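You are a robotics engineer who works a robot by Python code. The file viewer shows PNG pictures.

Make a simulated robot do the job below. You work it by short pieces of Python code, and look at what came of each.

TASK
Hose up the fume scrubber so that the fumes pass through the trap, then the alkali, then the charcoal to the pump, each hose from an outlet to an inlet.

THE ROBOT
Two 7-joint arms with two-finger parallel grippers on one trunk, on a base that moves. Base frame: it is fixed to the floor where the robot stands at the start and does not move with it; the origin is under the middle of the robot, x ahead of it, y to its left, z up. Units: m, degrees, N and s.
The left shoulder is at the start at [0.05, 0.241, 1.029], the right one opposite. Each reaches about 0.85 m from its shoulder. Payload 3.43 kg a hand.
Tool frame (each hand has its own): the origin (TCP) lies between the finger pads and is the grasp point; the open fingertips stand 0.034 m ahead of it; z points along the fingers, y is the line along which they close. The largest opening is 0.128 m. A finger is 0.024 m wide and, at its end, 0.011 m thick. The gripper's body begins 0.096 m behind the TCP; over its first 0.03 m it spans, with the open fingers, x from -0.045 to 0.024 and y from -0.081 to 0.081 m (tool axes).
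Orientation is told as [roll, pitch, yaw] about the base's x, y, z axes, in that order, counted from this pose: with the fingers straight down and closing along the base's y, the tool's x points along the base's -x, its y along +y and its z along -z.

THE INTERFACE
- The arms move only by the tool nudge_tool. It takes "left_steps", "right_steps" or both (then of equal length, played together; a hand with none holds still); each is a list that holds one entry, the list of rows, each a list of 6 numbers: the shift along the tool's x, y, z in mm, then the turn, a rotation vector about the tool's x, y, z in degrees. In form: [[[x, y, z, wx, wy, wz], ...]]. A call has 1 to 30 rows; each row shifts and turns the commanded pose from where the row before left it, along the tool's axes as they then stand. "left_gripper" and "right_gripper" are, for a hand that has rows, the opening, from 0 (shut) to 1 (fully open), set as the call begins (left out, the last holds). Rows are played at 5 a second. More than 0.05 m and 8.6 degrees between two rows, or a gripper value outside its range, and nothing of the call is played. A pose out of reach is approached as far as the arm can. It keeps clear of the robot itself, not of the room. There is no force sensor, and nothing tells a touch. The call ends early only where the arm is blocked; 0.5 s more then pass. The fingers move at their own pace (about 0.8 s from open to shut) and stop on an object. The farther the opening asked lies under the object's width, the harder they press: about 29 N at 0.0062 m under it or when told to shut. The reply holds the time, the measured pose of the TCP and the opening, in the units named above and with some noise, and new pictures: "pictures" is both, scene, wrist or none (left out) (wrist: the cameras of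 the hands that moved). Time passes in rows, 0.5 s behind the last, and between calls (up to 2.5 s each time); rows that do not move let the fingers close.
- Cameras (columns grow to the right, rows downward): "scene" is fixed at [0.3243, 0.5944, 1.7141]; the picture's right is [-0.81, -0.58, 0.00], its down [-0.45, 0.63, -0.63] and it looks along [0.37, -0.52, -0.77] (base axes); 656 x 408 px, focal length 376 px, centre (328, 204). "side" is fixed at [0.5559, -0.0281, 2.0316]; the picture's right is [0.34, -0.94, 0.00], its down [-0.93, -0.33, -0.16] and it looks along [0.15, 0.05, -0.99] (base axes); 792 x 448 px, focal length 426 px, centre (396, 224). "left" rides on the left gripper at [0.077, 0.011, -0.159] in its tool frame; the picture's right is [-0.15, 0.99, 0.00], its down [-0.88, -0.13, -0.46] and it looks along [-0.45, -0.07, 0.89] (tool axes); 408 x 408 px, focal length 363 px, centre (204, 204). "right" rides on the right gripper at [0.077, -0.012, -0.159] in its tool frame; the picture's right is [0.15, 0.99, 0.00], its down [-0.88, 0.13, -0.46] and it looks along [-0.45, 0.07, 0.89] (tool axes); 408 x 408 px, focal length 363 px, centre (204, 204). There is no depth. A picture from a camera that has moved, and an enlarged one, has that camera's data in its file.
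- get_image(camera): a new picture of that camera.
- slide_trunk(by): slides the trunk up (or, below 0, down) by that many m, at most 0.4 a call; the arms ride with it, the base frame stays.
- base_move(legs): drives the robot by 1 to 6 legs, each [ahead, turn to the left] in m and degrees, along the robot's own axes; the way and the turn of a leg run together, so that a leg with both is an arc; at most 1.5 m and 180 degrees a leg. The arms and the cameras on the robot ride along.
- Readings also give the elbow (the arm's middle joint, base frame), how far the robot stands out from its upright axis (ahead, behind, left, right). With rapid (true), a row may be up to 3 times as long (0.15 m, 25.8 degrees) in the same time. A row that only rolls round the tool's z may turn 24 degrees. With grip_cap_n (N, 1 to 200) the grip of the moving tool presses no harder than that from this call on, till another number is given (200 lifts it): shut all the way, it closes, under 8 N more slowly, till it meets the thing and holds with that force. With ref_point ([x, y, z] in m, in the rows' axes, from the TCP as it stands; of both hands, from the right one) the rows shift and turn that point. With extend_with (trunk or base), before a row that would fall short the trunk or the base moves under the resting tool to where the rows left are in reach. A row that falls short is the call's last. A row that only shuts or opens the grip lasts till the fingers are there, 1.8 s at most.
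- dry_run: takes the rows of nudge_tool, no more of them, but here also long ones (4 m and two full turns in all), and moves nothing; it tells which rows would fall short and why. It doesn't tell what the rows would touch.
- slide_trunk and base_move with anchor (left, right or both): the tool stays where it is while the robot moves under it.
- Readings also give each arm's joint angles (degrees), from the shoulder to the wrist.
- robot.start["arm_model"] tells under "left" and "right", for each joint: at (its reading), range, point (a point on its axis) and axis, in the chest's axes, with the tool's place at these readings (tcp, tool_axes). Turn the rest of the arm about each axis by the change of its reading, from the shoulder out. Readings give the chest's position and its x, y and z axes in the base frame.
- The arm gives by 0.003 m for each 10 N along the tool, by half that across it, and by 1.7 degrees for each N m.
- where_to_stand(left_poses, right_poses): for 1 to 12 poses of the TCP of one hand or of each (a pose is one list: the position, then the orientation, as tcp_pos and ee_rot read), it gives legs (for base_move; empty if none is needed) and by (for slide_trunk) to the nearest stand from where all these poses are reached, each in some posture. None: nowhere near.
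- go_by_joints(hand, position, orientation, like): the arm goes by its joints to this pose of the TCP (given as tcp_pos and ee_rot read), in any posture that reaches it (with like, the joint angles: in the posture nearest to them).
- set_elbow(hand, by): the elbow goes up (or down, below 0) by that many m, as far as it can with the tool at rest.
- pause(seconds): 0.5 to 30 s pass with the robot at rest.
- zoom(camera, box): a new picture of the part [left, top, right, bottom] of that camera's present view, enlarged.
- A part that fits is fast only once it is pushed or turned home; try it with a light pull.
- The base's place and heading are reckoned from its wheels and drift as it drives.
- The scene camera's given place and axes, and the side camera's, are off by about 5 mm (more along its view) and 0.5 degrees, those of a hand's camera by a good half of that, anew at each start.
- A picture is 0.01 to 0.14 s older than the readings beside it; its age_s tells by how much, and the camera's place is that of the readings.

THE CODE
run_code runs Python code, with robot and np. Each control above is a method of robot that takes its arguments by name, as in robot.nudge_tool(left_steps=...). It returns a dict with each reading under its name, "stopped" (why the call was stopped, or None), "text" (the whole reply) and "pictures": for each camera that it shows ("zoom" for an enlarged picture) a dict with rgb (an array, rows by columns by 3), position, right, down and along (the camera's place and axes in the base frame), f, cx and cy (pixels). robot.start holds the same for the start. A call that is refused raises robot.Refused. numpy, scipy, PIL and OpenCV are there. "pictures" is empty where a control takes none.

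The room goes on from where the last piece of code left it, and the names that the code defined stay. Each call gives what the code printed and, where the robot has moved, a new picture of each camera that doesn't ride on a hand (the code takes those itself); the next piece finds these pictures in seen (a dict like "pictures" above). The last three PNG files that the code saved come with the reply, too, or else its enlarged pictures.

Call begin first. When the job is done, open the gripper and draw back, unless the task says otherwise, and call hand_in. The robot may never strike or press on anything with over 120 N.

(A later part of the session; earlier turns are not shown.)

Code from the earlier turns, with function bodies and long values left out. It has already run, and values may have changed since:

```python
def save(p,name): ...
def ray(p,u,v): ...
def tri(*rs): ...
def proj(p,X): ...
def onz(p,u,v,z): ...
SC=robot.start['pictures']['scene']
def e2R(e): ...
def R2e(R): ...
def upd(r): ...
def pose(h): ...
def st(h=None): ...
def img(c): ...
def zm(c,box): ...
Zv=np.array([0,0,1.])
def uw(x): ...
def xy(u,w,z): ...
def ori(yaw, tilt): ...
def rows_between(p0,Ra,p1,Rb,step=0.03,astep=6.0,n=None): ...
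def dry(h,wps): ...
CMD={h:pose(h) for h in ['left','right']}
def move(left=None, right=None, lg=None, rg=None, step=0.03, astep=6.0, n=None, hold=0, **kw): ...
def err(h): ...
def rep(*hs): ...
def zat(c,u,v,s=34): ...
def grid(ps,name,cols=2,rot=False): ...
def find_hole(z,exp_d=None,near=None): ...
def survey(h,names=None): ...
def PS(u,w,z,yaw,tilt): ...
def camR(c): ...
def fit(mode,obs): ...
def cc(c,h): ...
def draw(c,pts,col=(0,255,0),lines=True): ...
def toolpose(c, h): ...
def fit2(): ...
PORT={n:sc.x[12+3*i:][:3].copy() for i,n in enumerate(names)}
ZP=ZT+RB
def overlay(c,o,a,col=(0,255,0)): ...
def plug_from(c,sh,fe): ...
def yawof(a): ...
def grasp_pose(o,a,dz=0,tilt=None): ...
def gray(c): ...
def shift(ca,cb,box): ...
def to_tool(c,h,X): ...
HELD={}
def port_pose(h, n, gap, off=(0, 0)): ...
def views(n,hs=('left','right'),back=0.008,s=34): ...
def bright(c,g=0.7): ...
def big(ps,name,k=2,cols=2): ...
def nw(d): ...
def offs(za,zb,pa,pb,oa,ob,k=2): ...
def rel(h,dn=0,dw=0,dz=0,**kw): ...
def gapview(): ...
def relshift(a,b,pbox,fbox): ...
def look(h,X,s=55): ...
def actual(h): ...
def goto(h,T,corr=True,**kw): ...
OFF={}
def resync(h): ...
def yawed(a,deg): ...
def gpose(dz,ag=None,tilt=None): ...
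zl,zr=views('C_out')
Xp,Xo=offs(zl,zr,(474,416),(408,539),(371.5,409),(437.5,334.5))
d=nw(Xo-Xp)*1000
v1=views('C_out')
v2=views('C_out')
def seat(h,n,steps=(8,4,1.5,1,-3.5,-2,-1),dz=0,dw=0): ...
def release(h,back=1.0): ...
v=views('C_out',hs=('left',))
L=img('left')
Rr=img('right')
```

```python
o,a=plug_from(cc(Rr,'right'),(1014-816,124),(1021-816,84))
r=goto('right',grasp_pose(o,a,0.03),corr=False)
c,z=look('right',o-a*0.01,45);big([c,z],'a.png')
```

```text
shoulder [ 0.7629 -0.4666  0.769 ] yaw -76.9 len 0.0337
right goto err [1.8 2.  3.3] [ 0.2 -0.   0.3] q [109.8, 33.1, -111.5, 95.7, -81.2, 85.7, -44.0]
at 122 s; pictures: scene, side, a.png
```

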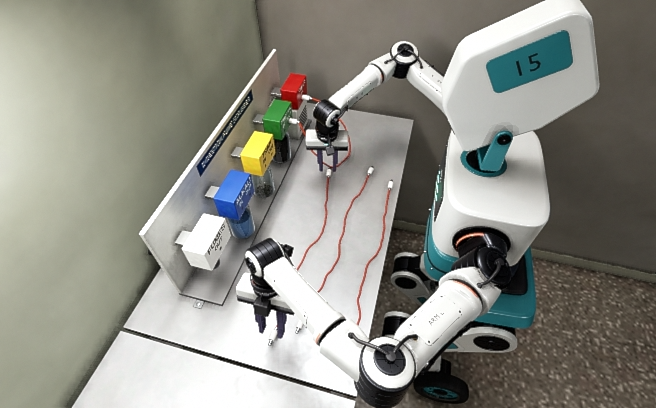

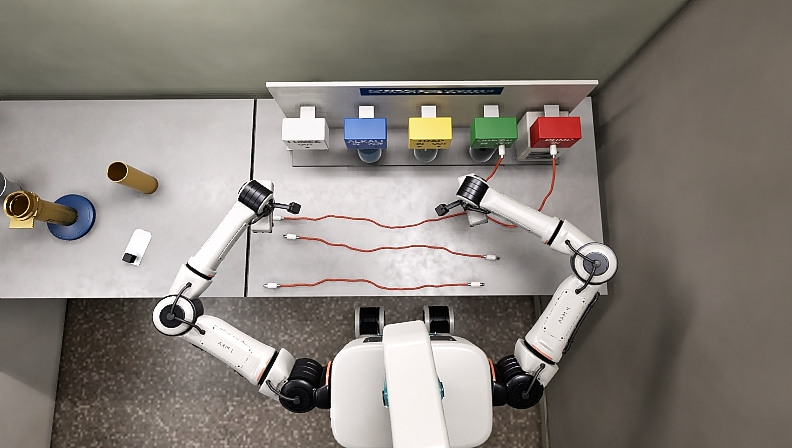

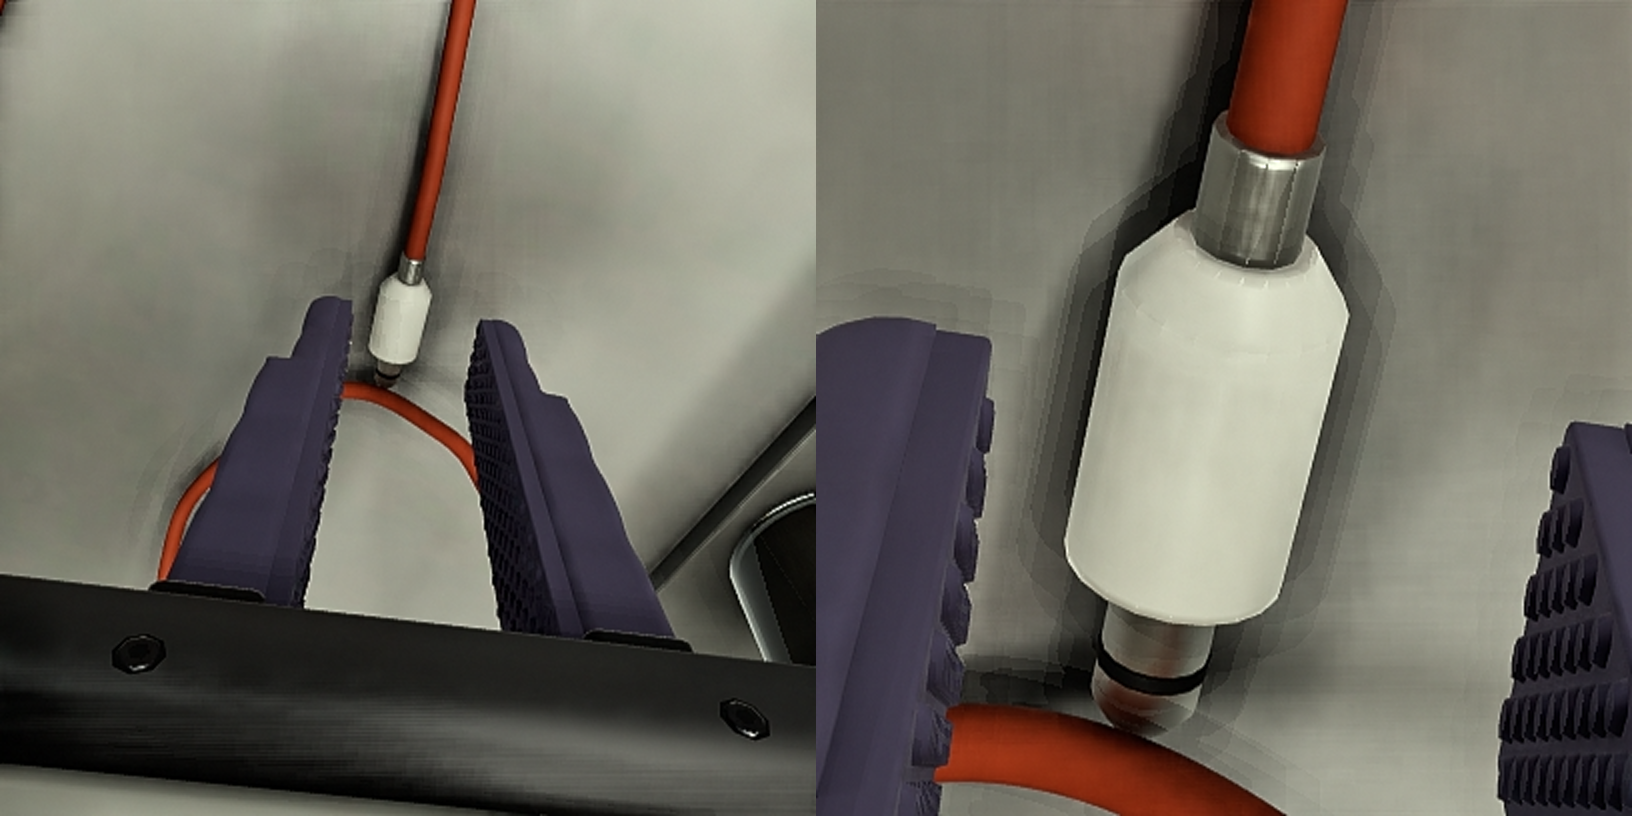

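```python
def pick(h,o,a,dz=-0.0005,lift=0.05):
    goto(h,grasp_pose(o,a,0.008),step=0.012)
    goto(h,grasp_pose(o,a,dz),corr=False,step=0.004)
    z0=zat(h,204,186,45)
    HELD[h]=(to_tool(z0,h,o),toolpose(z0,h)[1].T@a);print('held',HELD[h])
    move(**{h:CMD[h],h[0]+'g':0.0},n=1,hold=4)
    z1=zat(h,204,186,45)
    move(**{h:(CMD[h][0]+Zv*lift,CMD[h][1])},step=0.015,hold=1);rep(h)
    z2=zat(h,204,186,45)
    return [z0,z1,z2]
o,a=plug_from(z,((1168-816)/2,620/2),((1268-816)/2,156/2))
zz=pick('right',o,a);grid(zz,'a.png',cols=3)
```

```text
shoulder [ 0.7618 -0.47    0.769 ] yaw -80.6 len 0.0346
right goto err [ 0.5  0.9 -0.3] [ 0.3 -0.1  0.3] q [107.4, 33.5, -112.7, 95.7, -82.9, 83.8, -40.4]
right goto err [ 0.2  0.5 -0.8] [ 0.2 -0.1  0.2] q [106.5, 33.4, -113.1, 95.7, -83.8, 82.9, -40.1]
held (array([-0.016 , -0.0001,  0.031 ]), array([-0.9846,  0.0048,  0.1745]))
right uwz [ 0.7587 -0.4501  0.846 ] err [-0.4  1.8 -2.9] [0.1 0.  0.2] gap 0.0147 q [111.9, 33.5, -111.3, 95.0, -79.1, 87.6, -41.9] elb [ 0.57 -0.65  1.12] t 127.8
at 128 s; pictures: scene, side, a.png
```

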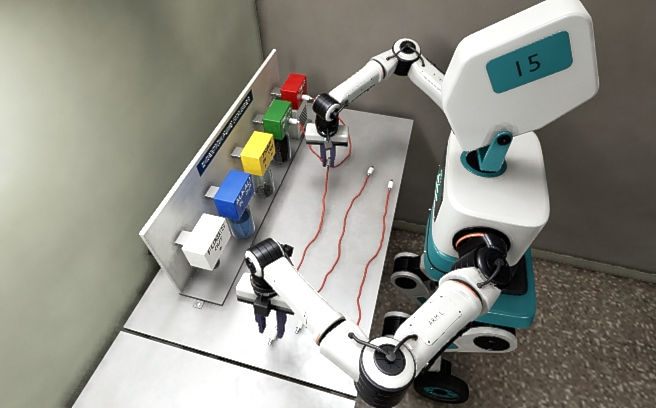

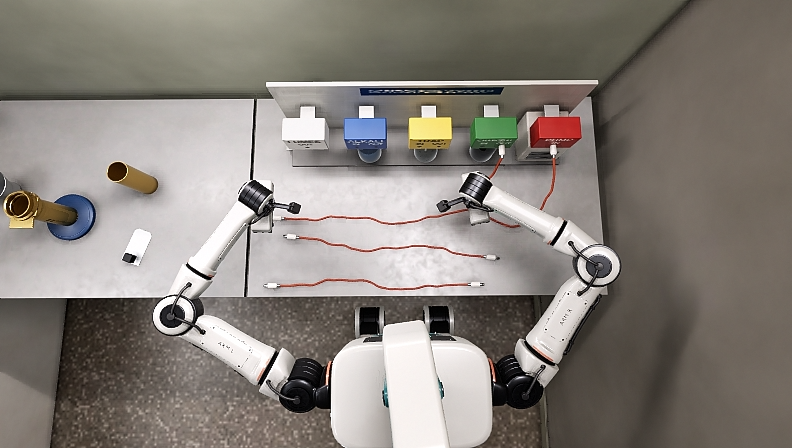

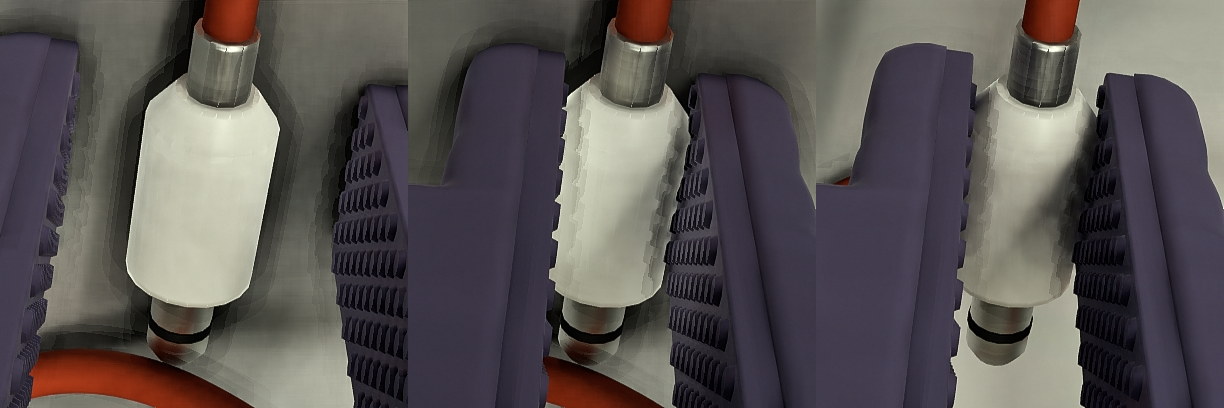

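```python
HELD['right']=(np.array([-0.0158,0.0,0.0318]),np.array([-0.9848,0,0.1736]))
r=move(left=PS(0.74,0.08,0.98,50,10),right=PS(0.76,-0.43,0.955,-60,10),step=0.02);rep('right')
r=move(left=PS(0.80,-0.19,0.97,-52,45),lg=1.0,hold=1);rep('left')
r=goto('right',port_pose('right','C_in',0.06),step=0.02,corr=False)
r=goto('right',port_pose('right','C_in',0.020),step=0.01)
zl,zr=views('C_in');big([bright(zl),bright(zr)],'a.png')
```

```text
right uwz [ 0.7601 -0.4313  0.9527] err [ 0.1 -1.3 -2.3] [ 0.  -0.   0.2] gap 0.0147 q [120.1, 31.5, -104.0, 91.3, -73.4, 96.6, -63.4] elb [ 0.56 -0.64  1.17] t 129.9
left uwz [ 0.7976 -0.191   0.9695] err [-2.4 -1.  -0.5] [-0.  -0.2  0.3] gap 0.1279 q [104.9, 45.4, -89.4, 108.2, -86.9, 53.3, -165.7] elb [0.55 0.2  1.09] t 133.9
right goto err [-0.4 -2.   1. ] [0.1 0.  0.3] q [113.9, 35.8, -98.9, 80.5, -78.9, 91.4, -135.4]
right goto err [0.7 0.2 2.3] [0.1 0.  0.5] q [111.6, 29.1, -98.7, 66.6, -79.6, 91.6, -142.3]
at 139 s; pictures: scene, side, a.png
```

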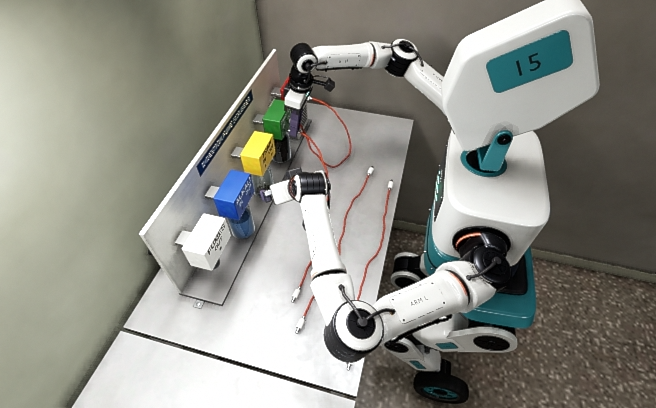

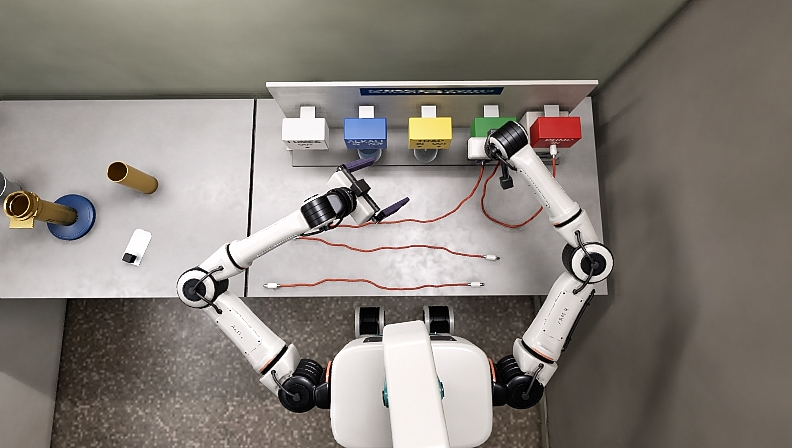

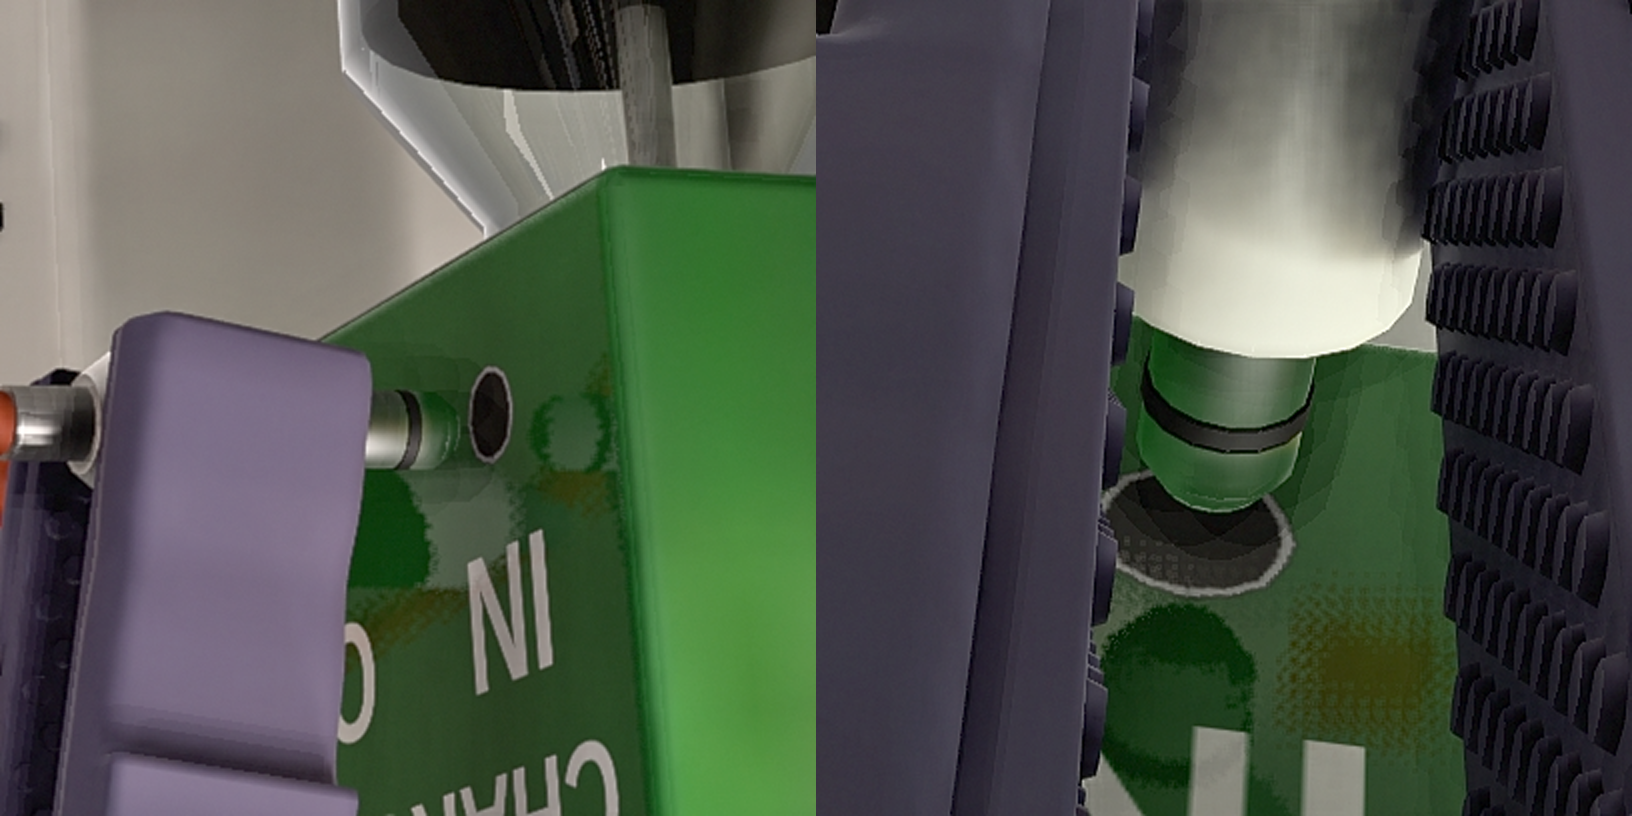

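```python
Xp,Xo=offs(zl,zr,(490,414),(380,531),(402,430.5),(412.5,392.5));d=nw(Xo-Xp)*1000
print('oring in tool',to_tool(zat('right',200,200),'right',Xo))
r=rel('right',-d[0]-8,-d[1],-d[2],n=3);rep('right')
v1=views('C_in')
r=rel('right',8,n=5);rep('right')
v2=views('C_in')
grid([bright(x) for x in v1+v2],'a.png')
```

```text
port [ 0.9105 -0.4623  0.9258] [0.0005, 0.0005] oring [ 0.9    -0.4618  0.9277] [0.0006, 0.0006] oring-port mm [-10.569    0.4437   1.941 ]
oring in tool [-0.0251  0.0002  0.0339]
right uwz [ 0.8718 -0.4613  0.9517] err [-1.6  0.2 -4. ] [0.2 0.1 0.4] gap 0.0147 q [111.3, 28.8, -98.7, 65.9, -79.8, 91.3, -142.7] elb [ 0.58 -0.62  1.13] t 139.9
right uwz [ 0.878  -0.463   0.9515] err [-3.4 -1.3 -4.2] [0.2 0.3 0.4] gap 0.0147 q [110.9, 27.4, -98.7, 62.9, -79.8, 91.6, -144.1] elb [ 0.59 -0.62  1.13] t 141.4
at 141 s; pictures: scene, side, a.png
```

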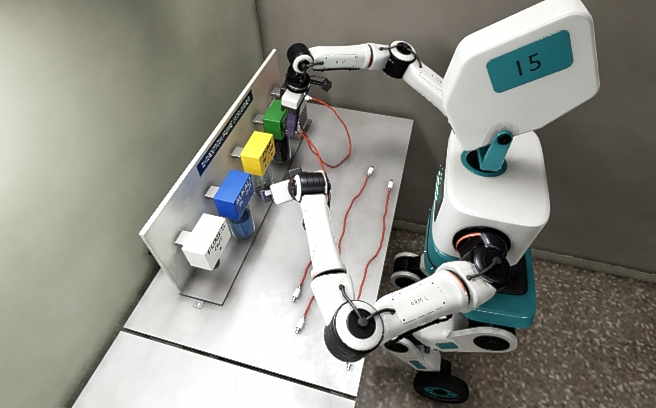

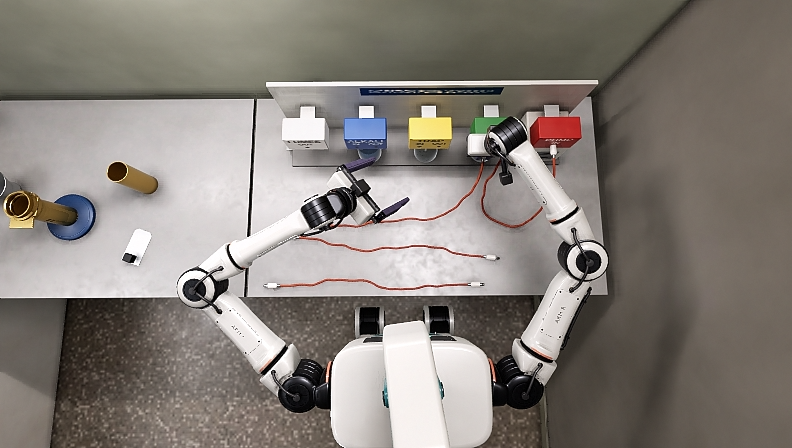

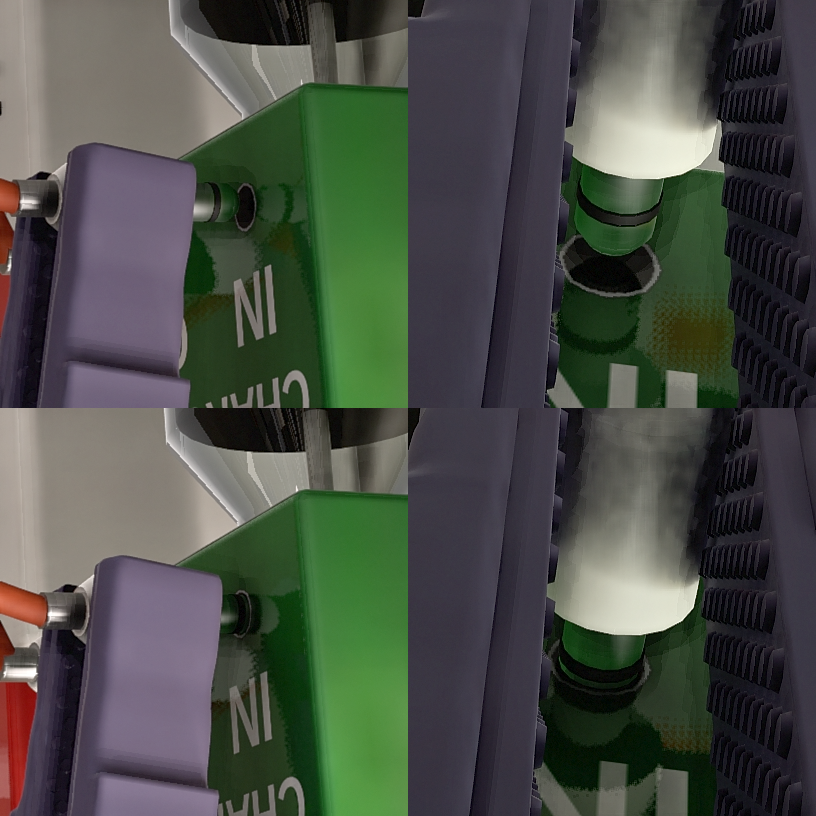

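```python
seat('right','C_in',steps=(8,4,1.5,1,-3.5,-2,-1.5),dz=0.5)
va=views('C_in')
release('right',1.5)
r=rel('right',-50,0,20)
vb=views('C_in')
grid([bright(x) for x in va+vb],'a.png')
```

```text
8 tip gap by cam [-5.2  0.9 -0.3] err [-4.9  0.9 -3.3] [0.4 0.8 0.5]
4 tip gap by cam [-0.1  0.2  0.4] err [-5.4  0.  -3.6] [0.4 0.9 0.4]
1.5 tip gap by cam [ 0.5  0.3 -2.6] err [-5.5 -1.3 -3.5] [0.2 0.9 0.2]
1 tip gap by cam [1.3 0.2 0.5] err [-6.3 -1.3 -3.3] [0.4 1.1 0.2]
-3.5 tip gap by cam [-0.3  0.4 -0.6] err [-3.  -1.3 -3.5] [0.2 0.8 0.3]
-2 tip gap by cam [1.  0.7 0.3] err [-1.4 -1.3 -3.9] [0.3 0.2 0.5]
-1.5 tip gap by cam [ 0.2 -0.7 -0.3] err [ 0.  -1.3 -4. ] [ 0.3 -0.2  0.5]
at 152 s; pictures: scene, side, a.png
```

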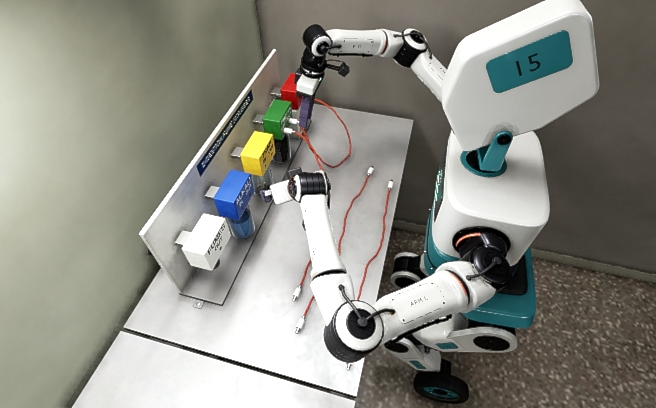

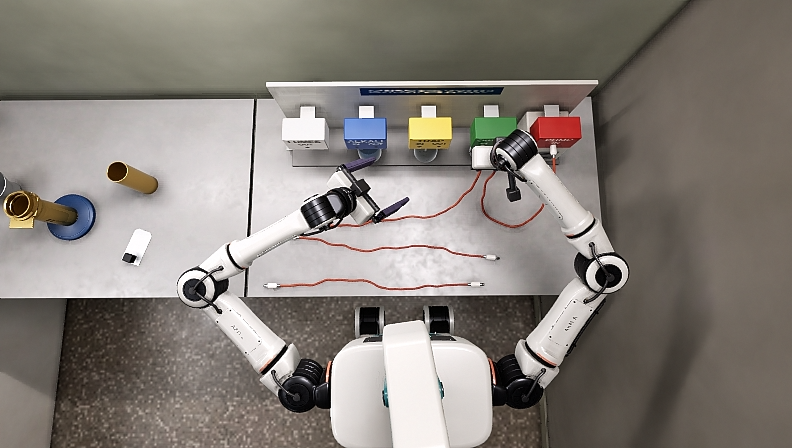

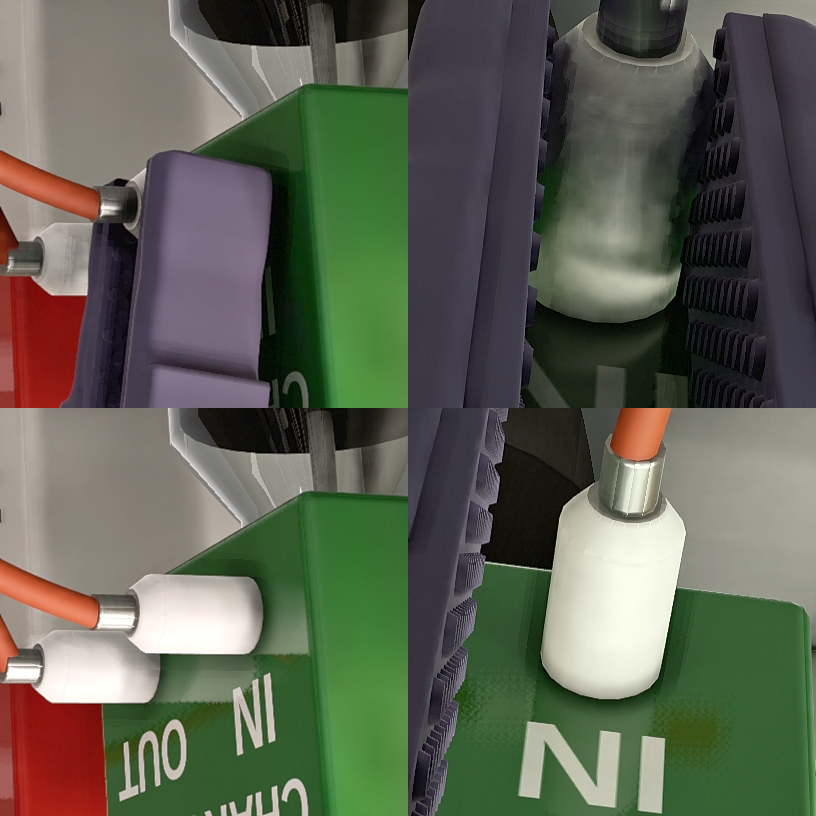

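```python
X=onz(SC,296,295,0.75);X=X+xy(0.002,-0.002,0);X[2]=ZP;print(uw(X))
q=uw(X)
r=move(left=PS(0.74,0.0,0.98,20,10),right=PS(0.78,-0.47,1.02,10,25),lg=0.28);rep()
r=move(left=PS(q[0],q[1]-0.005,0.85,90,10),hold=2);rep('left')
dry('right',[PS(0.79,-0.46,1.0,50,45)])
c,z=look('left',X,45);big([c,z],'a.png')
```

```text
[0.7224 0.0162 0.769 ]
left uwz [0.7391 0.0005 0.9785] err [-0.9  0.5 -1.5] [ 0.2 -0.1 -0.1] gap 0.0353 q [123.2, 48.2, -100.2, 100.9, -75.3, 97.2, -108.4] elb [0.51 0.21 1.15] t 155.6
right uwz [ 0.7805 -0.4705  1.0169] err [ 0.5 -0.5 -3.1] [-0.  -0.1  0.4] gap 0.0334 q [121.4, 49.8, -93.2, 102.8, -82.8, 87.5, -136.0] elb [ 0.51 -0.72  1.14] t 155.6
left uwz [0.7215 0.0108 0.847 ] err [-0.8 -0.4 -3. ] [0.1 0.  0.1] gap 0.0353 q [114.0, 46.0, -112.5, 105.1, -81.1, 89.5, -34.8] elb [0.53 0.2  1.12] t 158.5
right 2 right hand would fall short: row 2 (row 2: joint 7 at its end (1 is at the shoulder); short by 0.005 m and 10.0 degrees; another posture of the arm reaches the last pose; with extend_with the robot looks for a place from which the rows are in reach)
at 159 s; pictures: scene, side, a.png
```

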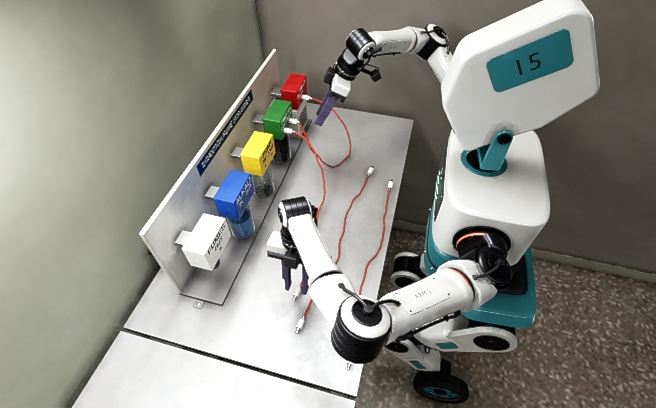

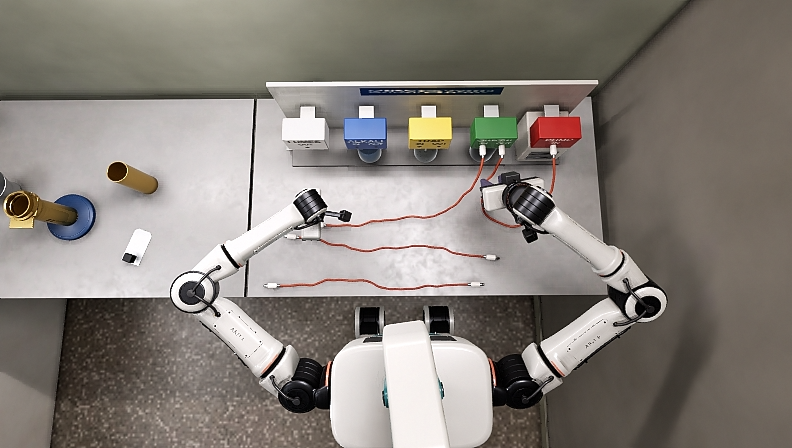

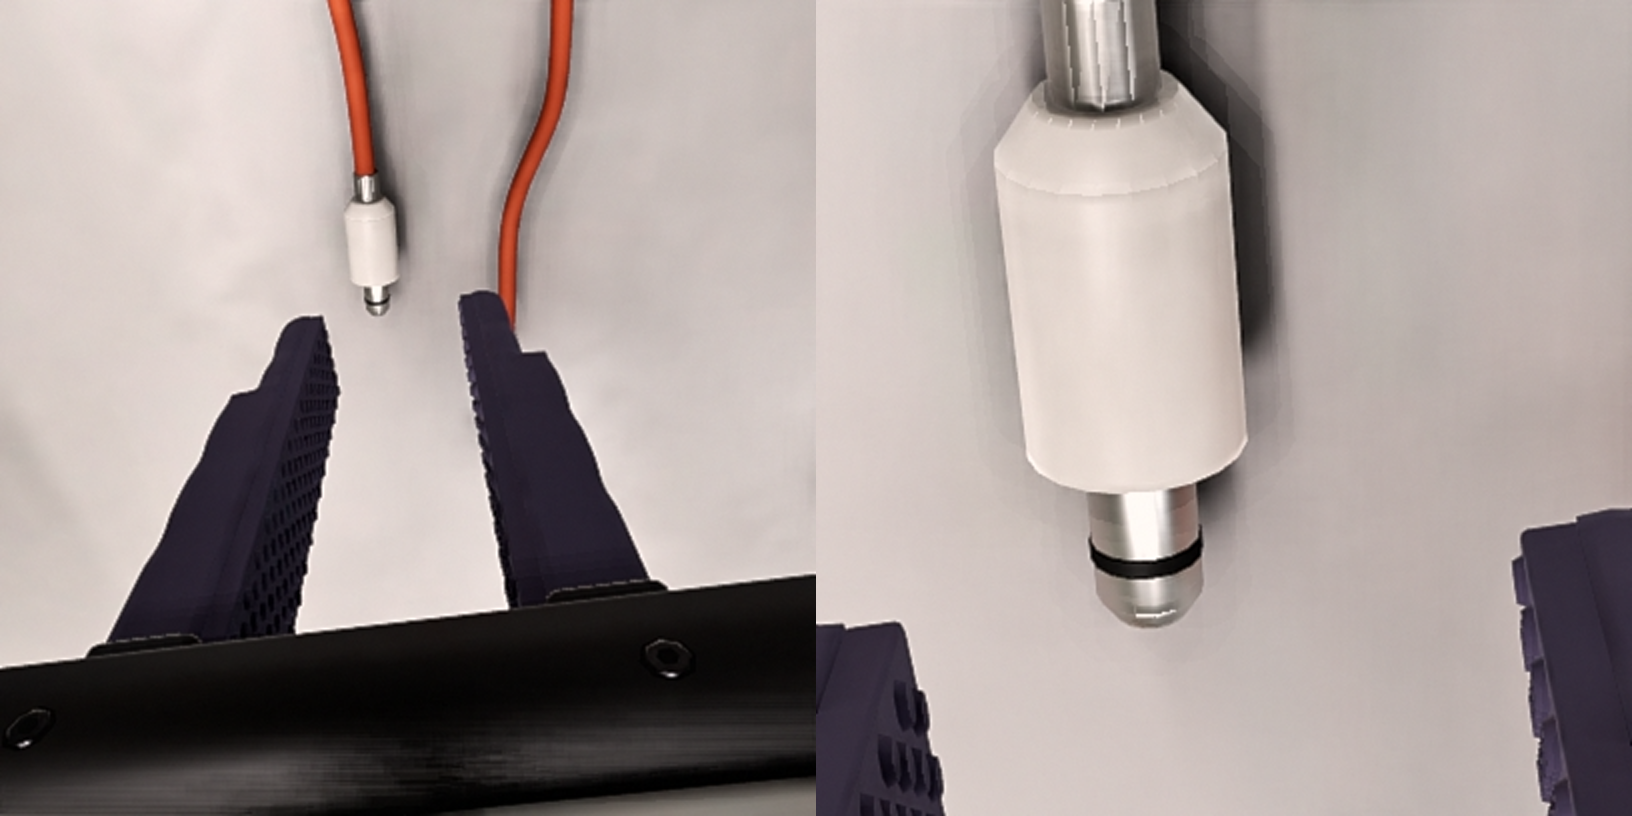

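```python
o,a=plug_from(z,((1141-816)/2,491/2),((1102-816)/2,110/2))
OFF['left']=np.zeros(3)
r=goto('left',grasp_pose(o,a,0.025),corr=False)
r=goto('left',grasp_pose(o,a,0.008))
c,zz0=look('left',o-a*0.01,45)
prev=zat('left',192,186,45);zs=[]
for dz in (0.004,0.002,0.0,-0.0015,-0.003):
    T=grasp_pose(o,a,dz);r=move(left=(T[0]-OFF['left'],T[1]),hold=2)
    z=zat('left',192,186,45);zs.append(z)
    s=shift(prev,z,(150,200,260,350))
    print(dz,s,uw(toolpose(z,'left')[0]-T[0])*1000,np.round(err('left')[0],1));prev=z
    if s[1]<3.0: break
big([overlay(zz0,o,a),zs[-1]],'a.png')
```

```text
shoulder [0.7286 0.0178 0.769 ] yaw 85.8 len 0.0261
left goto err [-0.3  0.4 -3.4] [-0.  -0.   0.1] q [110.6, 43.8, -112.9, 104.9, -83.7, 86.4, -36.5]
left goto err [ 0.  -1.7 -0.5] [-0.1 -0.  -0.1] q [108.8, 43.4, -113.5, 104.9, -85.2, 84.9, -35.8]
0.004 [ 1.6165 20.0407] [-0.2339 -1.2085 -0.3636] [-0.1 -1.4 -2.5]
0.002 [-0.0407  5.1115] [ 0.9658 -1.8139 -0.2155] [-0.2  0.1 -1.4]
0.0 [2.8455 1.1915] [1.6698 0.279  0.2383] [-0.1 -1.5 -0.9]
at 163 s; pictures: scene, side, a.png
```

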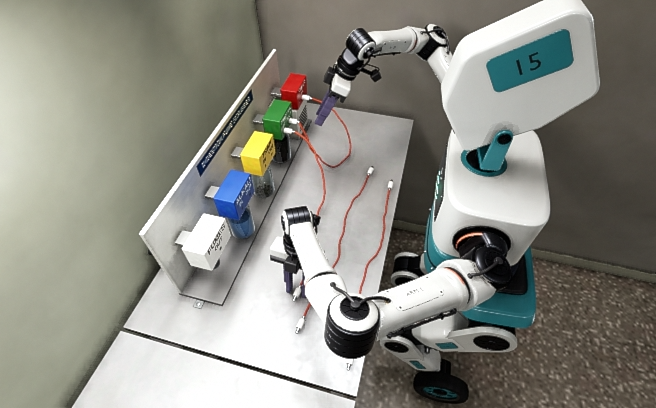

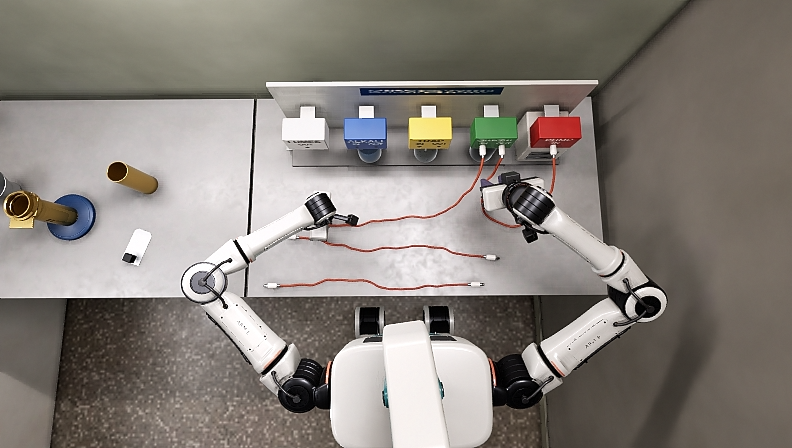

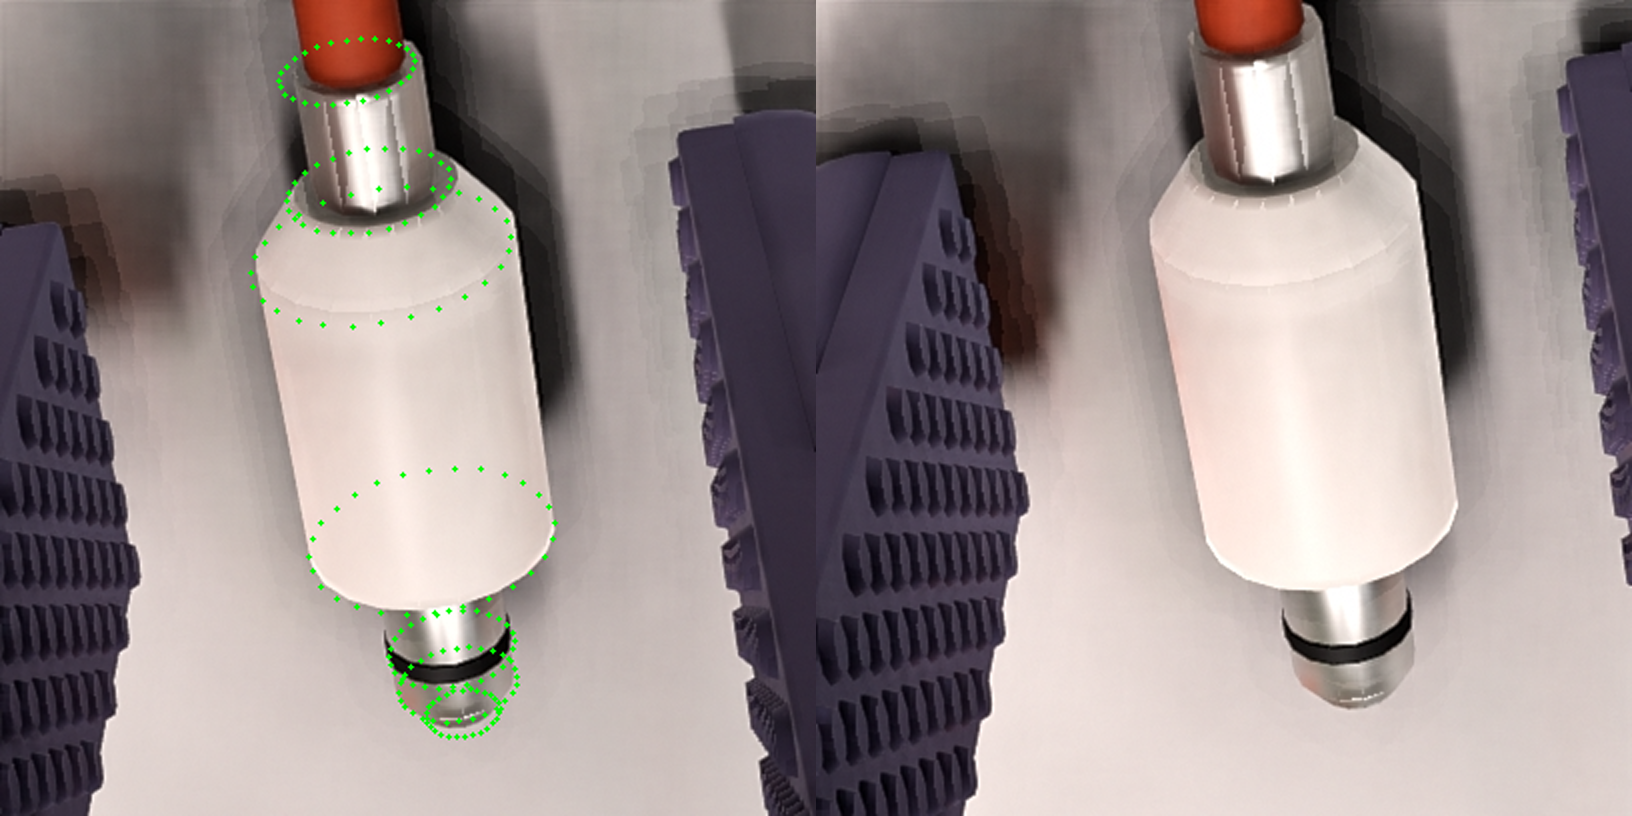

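```python
zc=zs[-1]
r=move(left=(CMD['left'][0]+Zv*0.0025,CMD['left'][1]),n=1,hold=2);rep('left')
z0=zat('left',192,186,45);print(shift(zc,z0,(150,200,260,350)))
r=move(left=CMD['left'],lg=0.0,n=1,hold=4)
z1=zat('left',192,186,45)
r=move(left=(CMD['left'][0]+Zv*0.05,CMD['left'][1]),step=0.015,hold=1);rep('left')
z2=zat('left',192,186,45)
HELD['left']=(to_tool(z0,'left',o),toolpose(z0,'left')[1].T@a);print(HELD)
grid([z0,z1,z2],'a.png',cols=3)
for T in [PS(0.79,-0.42,1.0,42,45),PS(0.79,-0.46,0.98,40,50),PS(0.80,-0.42,1.0,35,45)]: dry('right',[T])
```

```text
left uwz [ 0.727  -0.0038  0.8008] err [-0.5 -0.8 -1.3] [ 0.  -0.   0.2] gap 0.0353 q [108.2, 43.5, -113.7, 104.7, -85.8, 84.4, -35.9] elb [0.55 0.19 1.1 ] t 163.6
[ 0.7268 -9.0755]
left uwz [ 0.7275 -0.0032  0.8508] err [ 0.1 -0.2 -1.3] [ 0.  -0.   0.2] gap 0.0149 q [114.4, 43.5, -112.1, 103.9, -80.3, 89.3, -37.9] elb [0.54 0.19 1.12] t 166.7
{'right': (array([-0.0158,  0.    ,  0.0318]), array([-0.9848,  0.    ,  0.1736])), 'left': (array([-0.0145,  0.0013,  0.0346]), array([-0.9848,  0.0015,  0.1739]))}
right 2 every row is in reach
right 2 every row is in reach
right 2 every row is in reach
at 167 s; pictures: scene, side, a.png
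```

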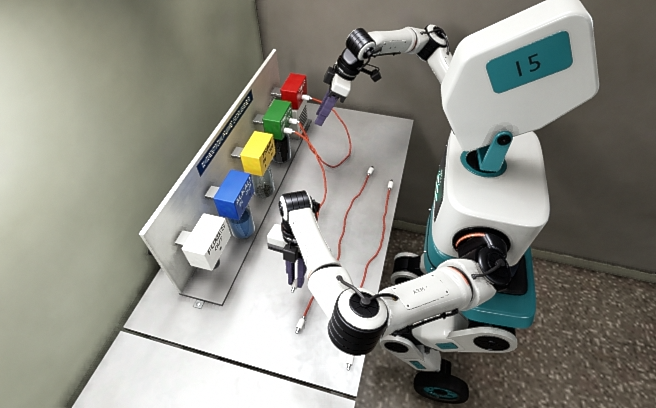

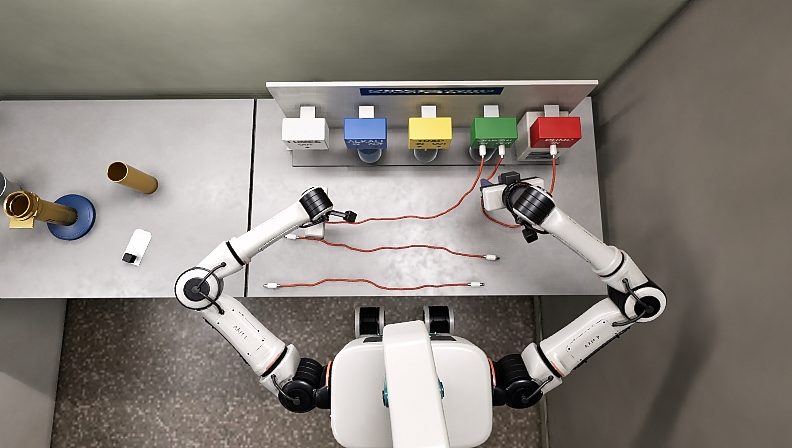

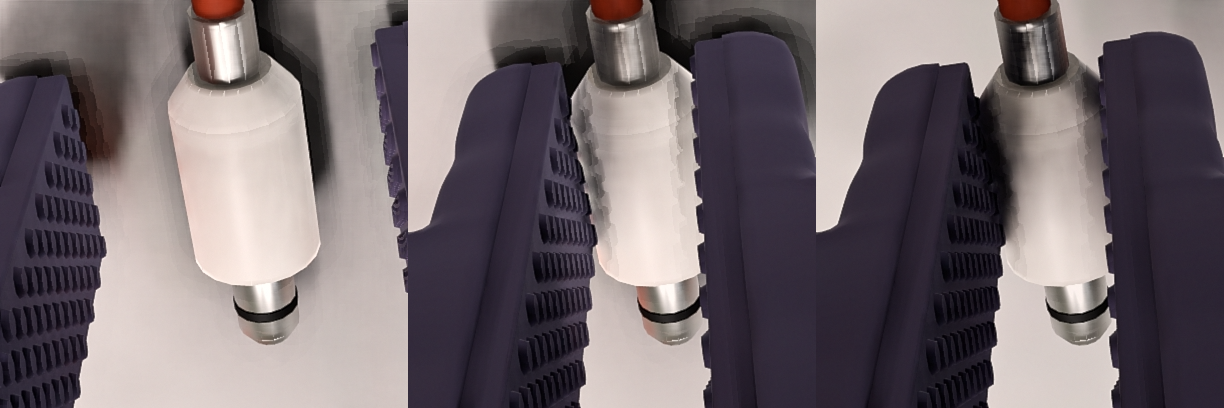

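```python
HELD['left']=(np.array([-0.0148,0.0,0.0342]),np.array([-0.9848,0,0.1736]))
r=move(left=PS(0.75,-0.08,0.955,50,10),step=0.02);rep('left')
r=goto('left',port_pose('left','A_out',0.06),step=0.02,corr=False)
r=move(right=PS(0.79,-0.44,1.0,40,48),rg=1.0,hold=1);rep('right')
r=goto('left',port_pose('left','A_out',0.021),step=0.01)
zl,zr=views('A_out');big([bright(zl),bright(zr)],'a.png');save(img('right'),'b.png')
```

```text
left uwz [ 0.7474 -0.079   0.9538] err [-2.6  1.  -1.2] [ 0.2 -0.2  0.2] gap 0.0148 q [119.4, 32.7, -100.9, 95.4, -74.7, 96.8, -70.0] elb [0.56 0.14 1.16] t 168.9
left goto err [ 0.2 -1.5  1.2] [-0.1 -0.2  0.2] q [112.0, 16.2, -95.4, 70.8, -78.6, 91.8, -126.4]
right uwz [ 0.7886 -0.4397  0.9977] err [-1.4  0.3 -2.3] [ 0.3 -0.4  0.3] gap 0.1279 q [109.9, 66.2, -89.4, 115.5, -84.7, 56.0, -166.4] elb [ 0.46 -0.77  1.08] t 174.0
left goto err [-0.1 -1.5 -0.6] [-0.1 -0.1  0.2] q [110.0, 10.2, -95.8, 56.1, -79.7, 92.1, -135.1]
at 176 s; pictures: scene, side, a.png, b.png
```

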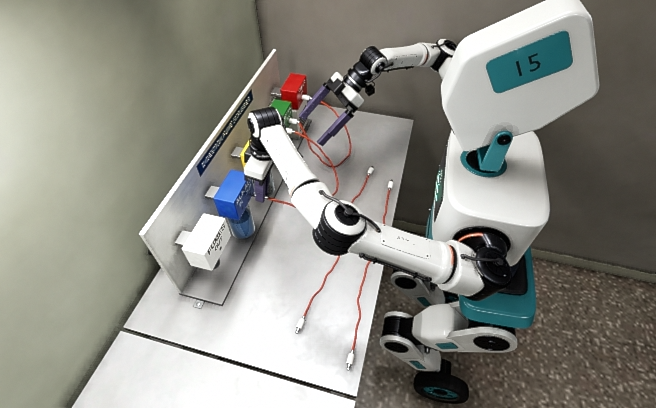

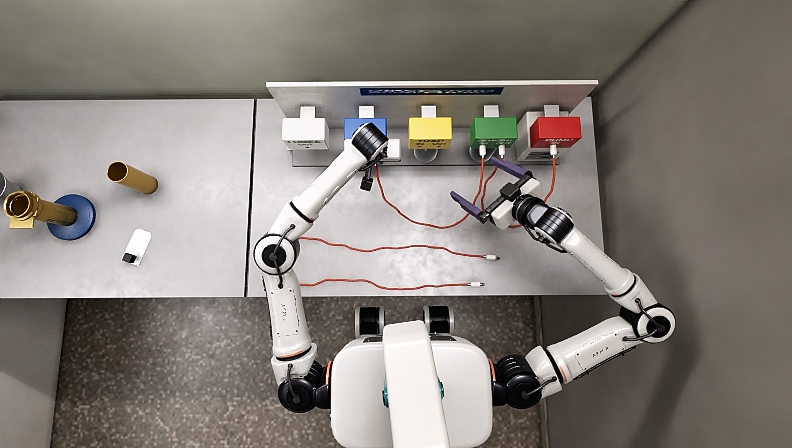

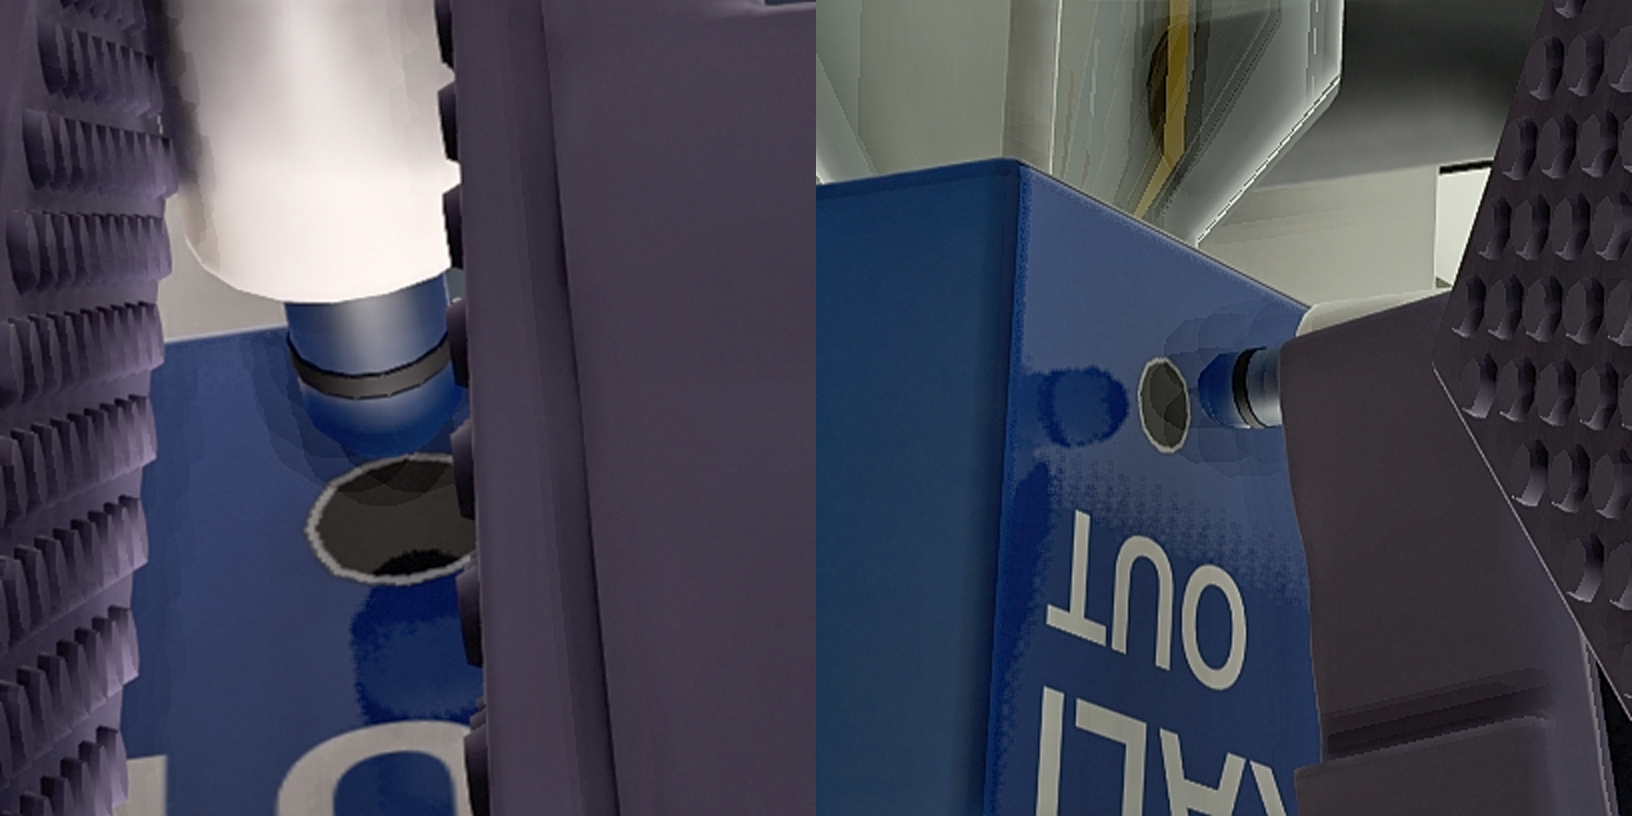

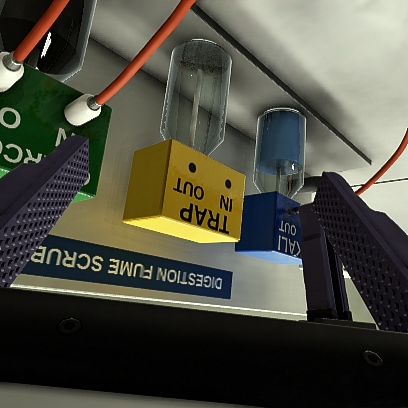

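```python
Xp,Xo=offs(zl,zr,(404,519),(348,405),(371,336),(434,389));d=nw(Xo-Xp)*1000
print('oring in tool',to_tool(zat('left',200,200),'left',Xo))
r=rel('left',-d[0]-8,-d[1],-d[2],n=3);rep('left')
v1=views('A_out');big([bright(x) for x in v1],'a.png')
```

```text
port [ 0.9113 -0.1747  0.9255] [0.0004, 0.0004] oring [ 0.9007 -0.1748  0.9246] [0.0, 0.0] oring-port mm [-10.5781  -0.1444  -0.9174]
oring in tool [-0.0239  0.0002  0.0369]
left uwz [ 0.874  -0.1742  0.9571] err [-1.2 -1.3 -1.8] [ 0.  -0.1  0.1] gap 0.0148 q [109.9, 9.9, -95.7, 55.2, -79.7, 92.2, -135.6] elb [0.61 0.02 1.13] t 177.0
at 177 s; pictures: scene, side, a.png
```

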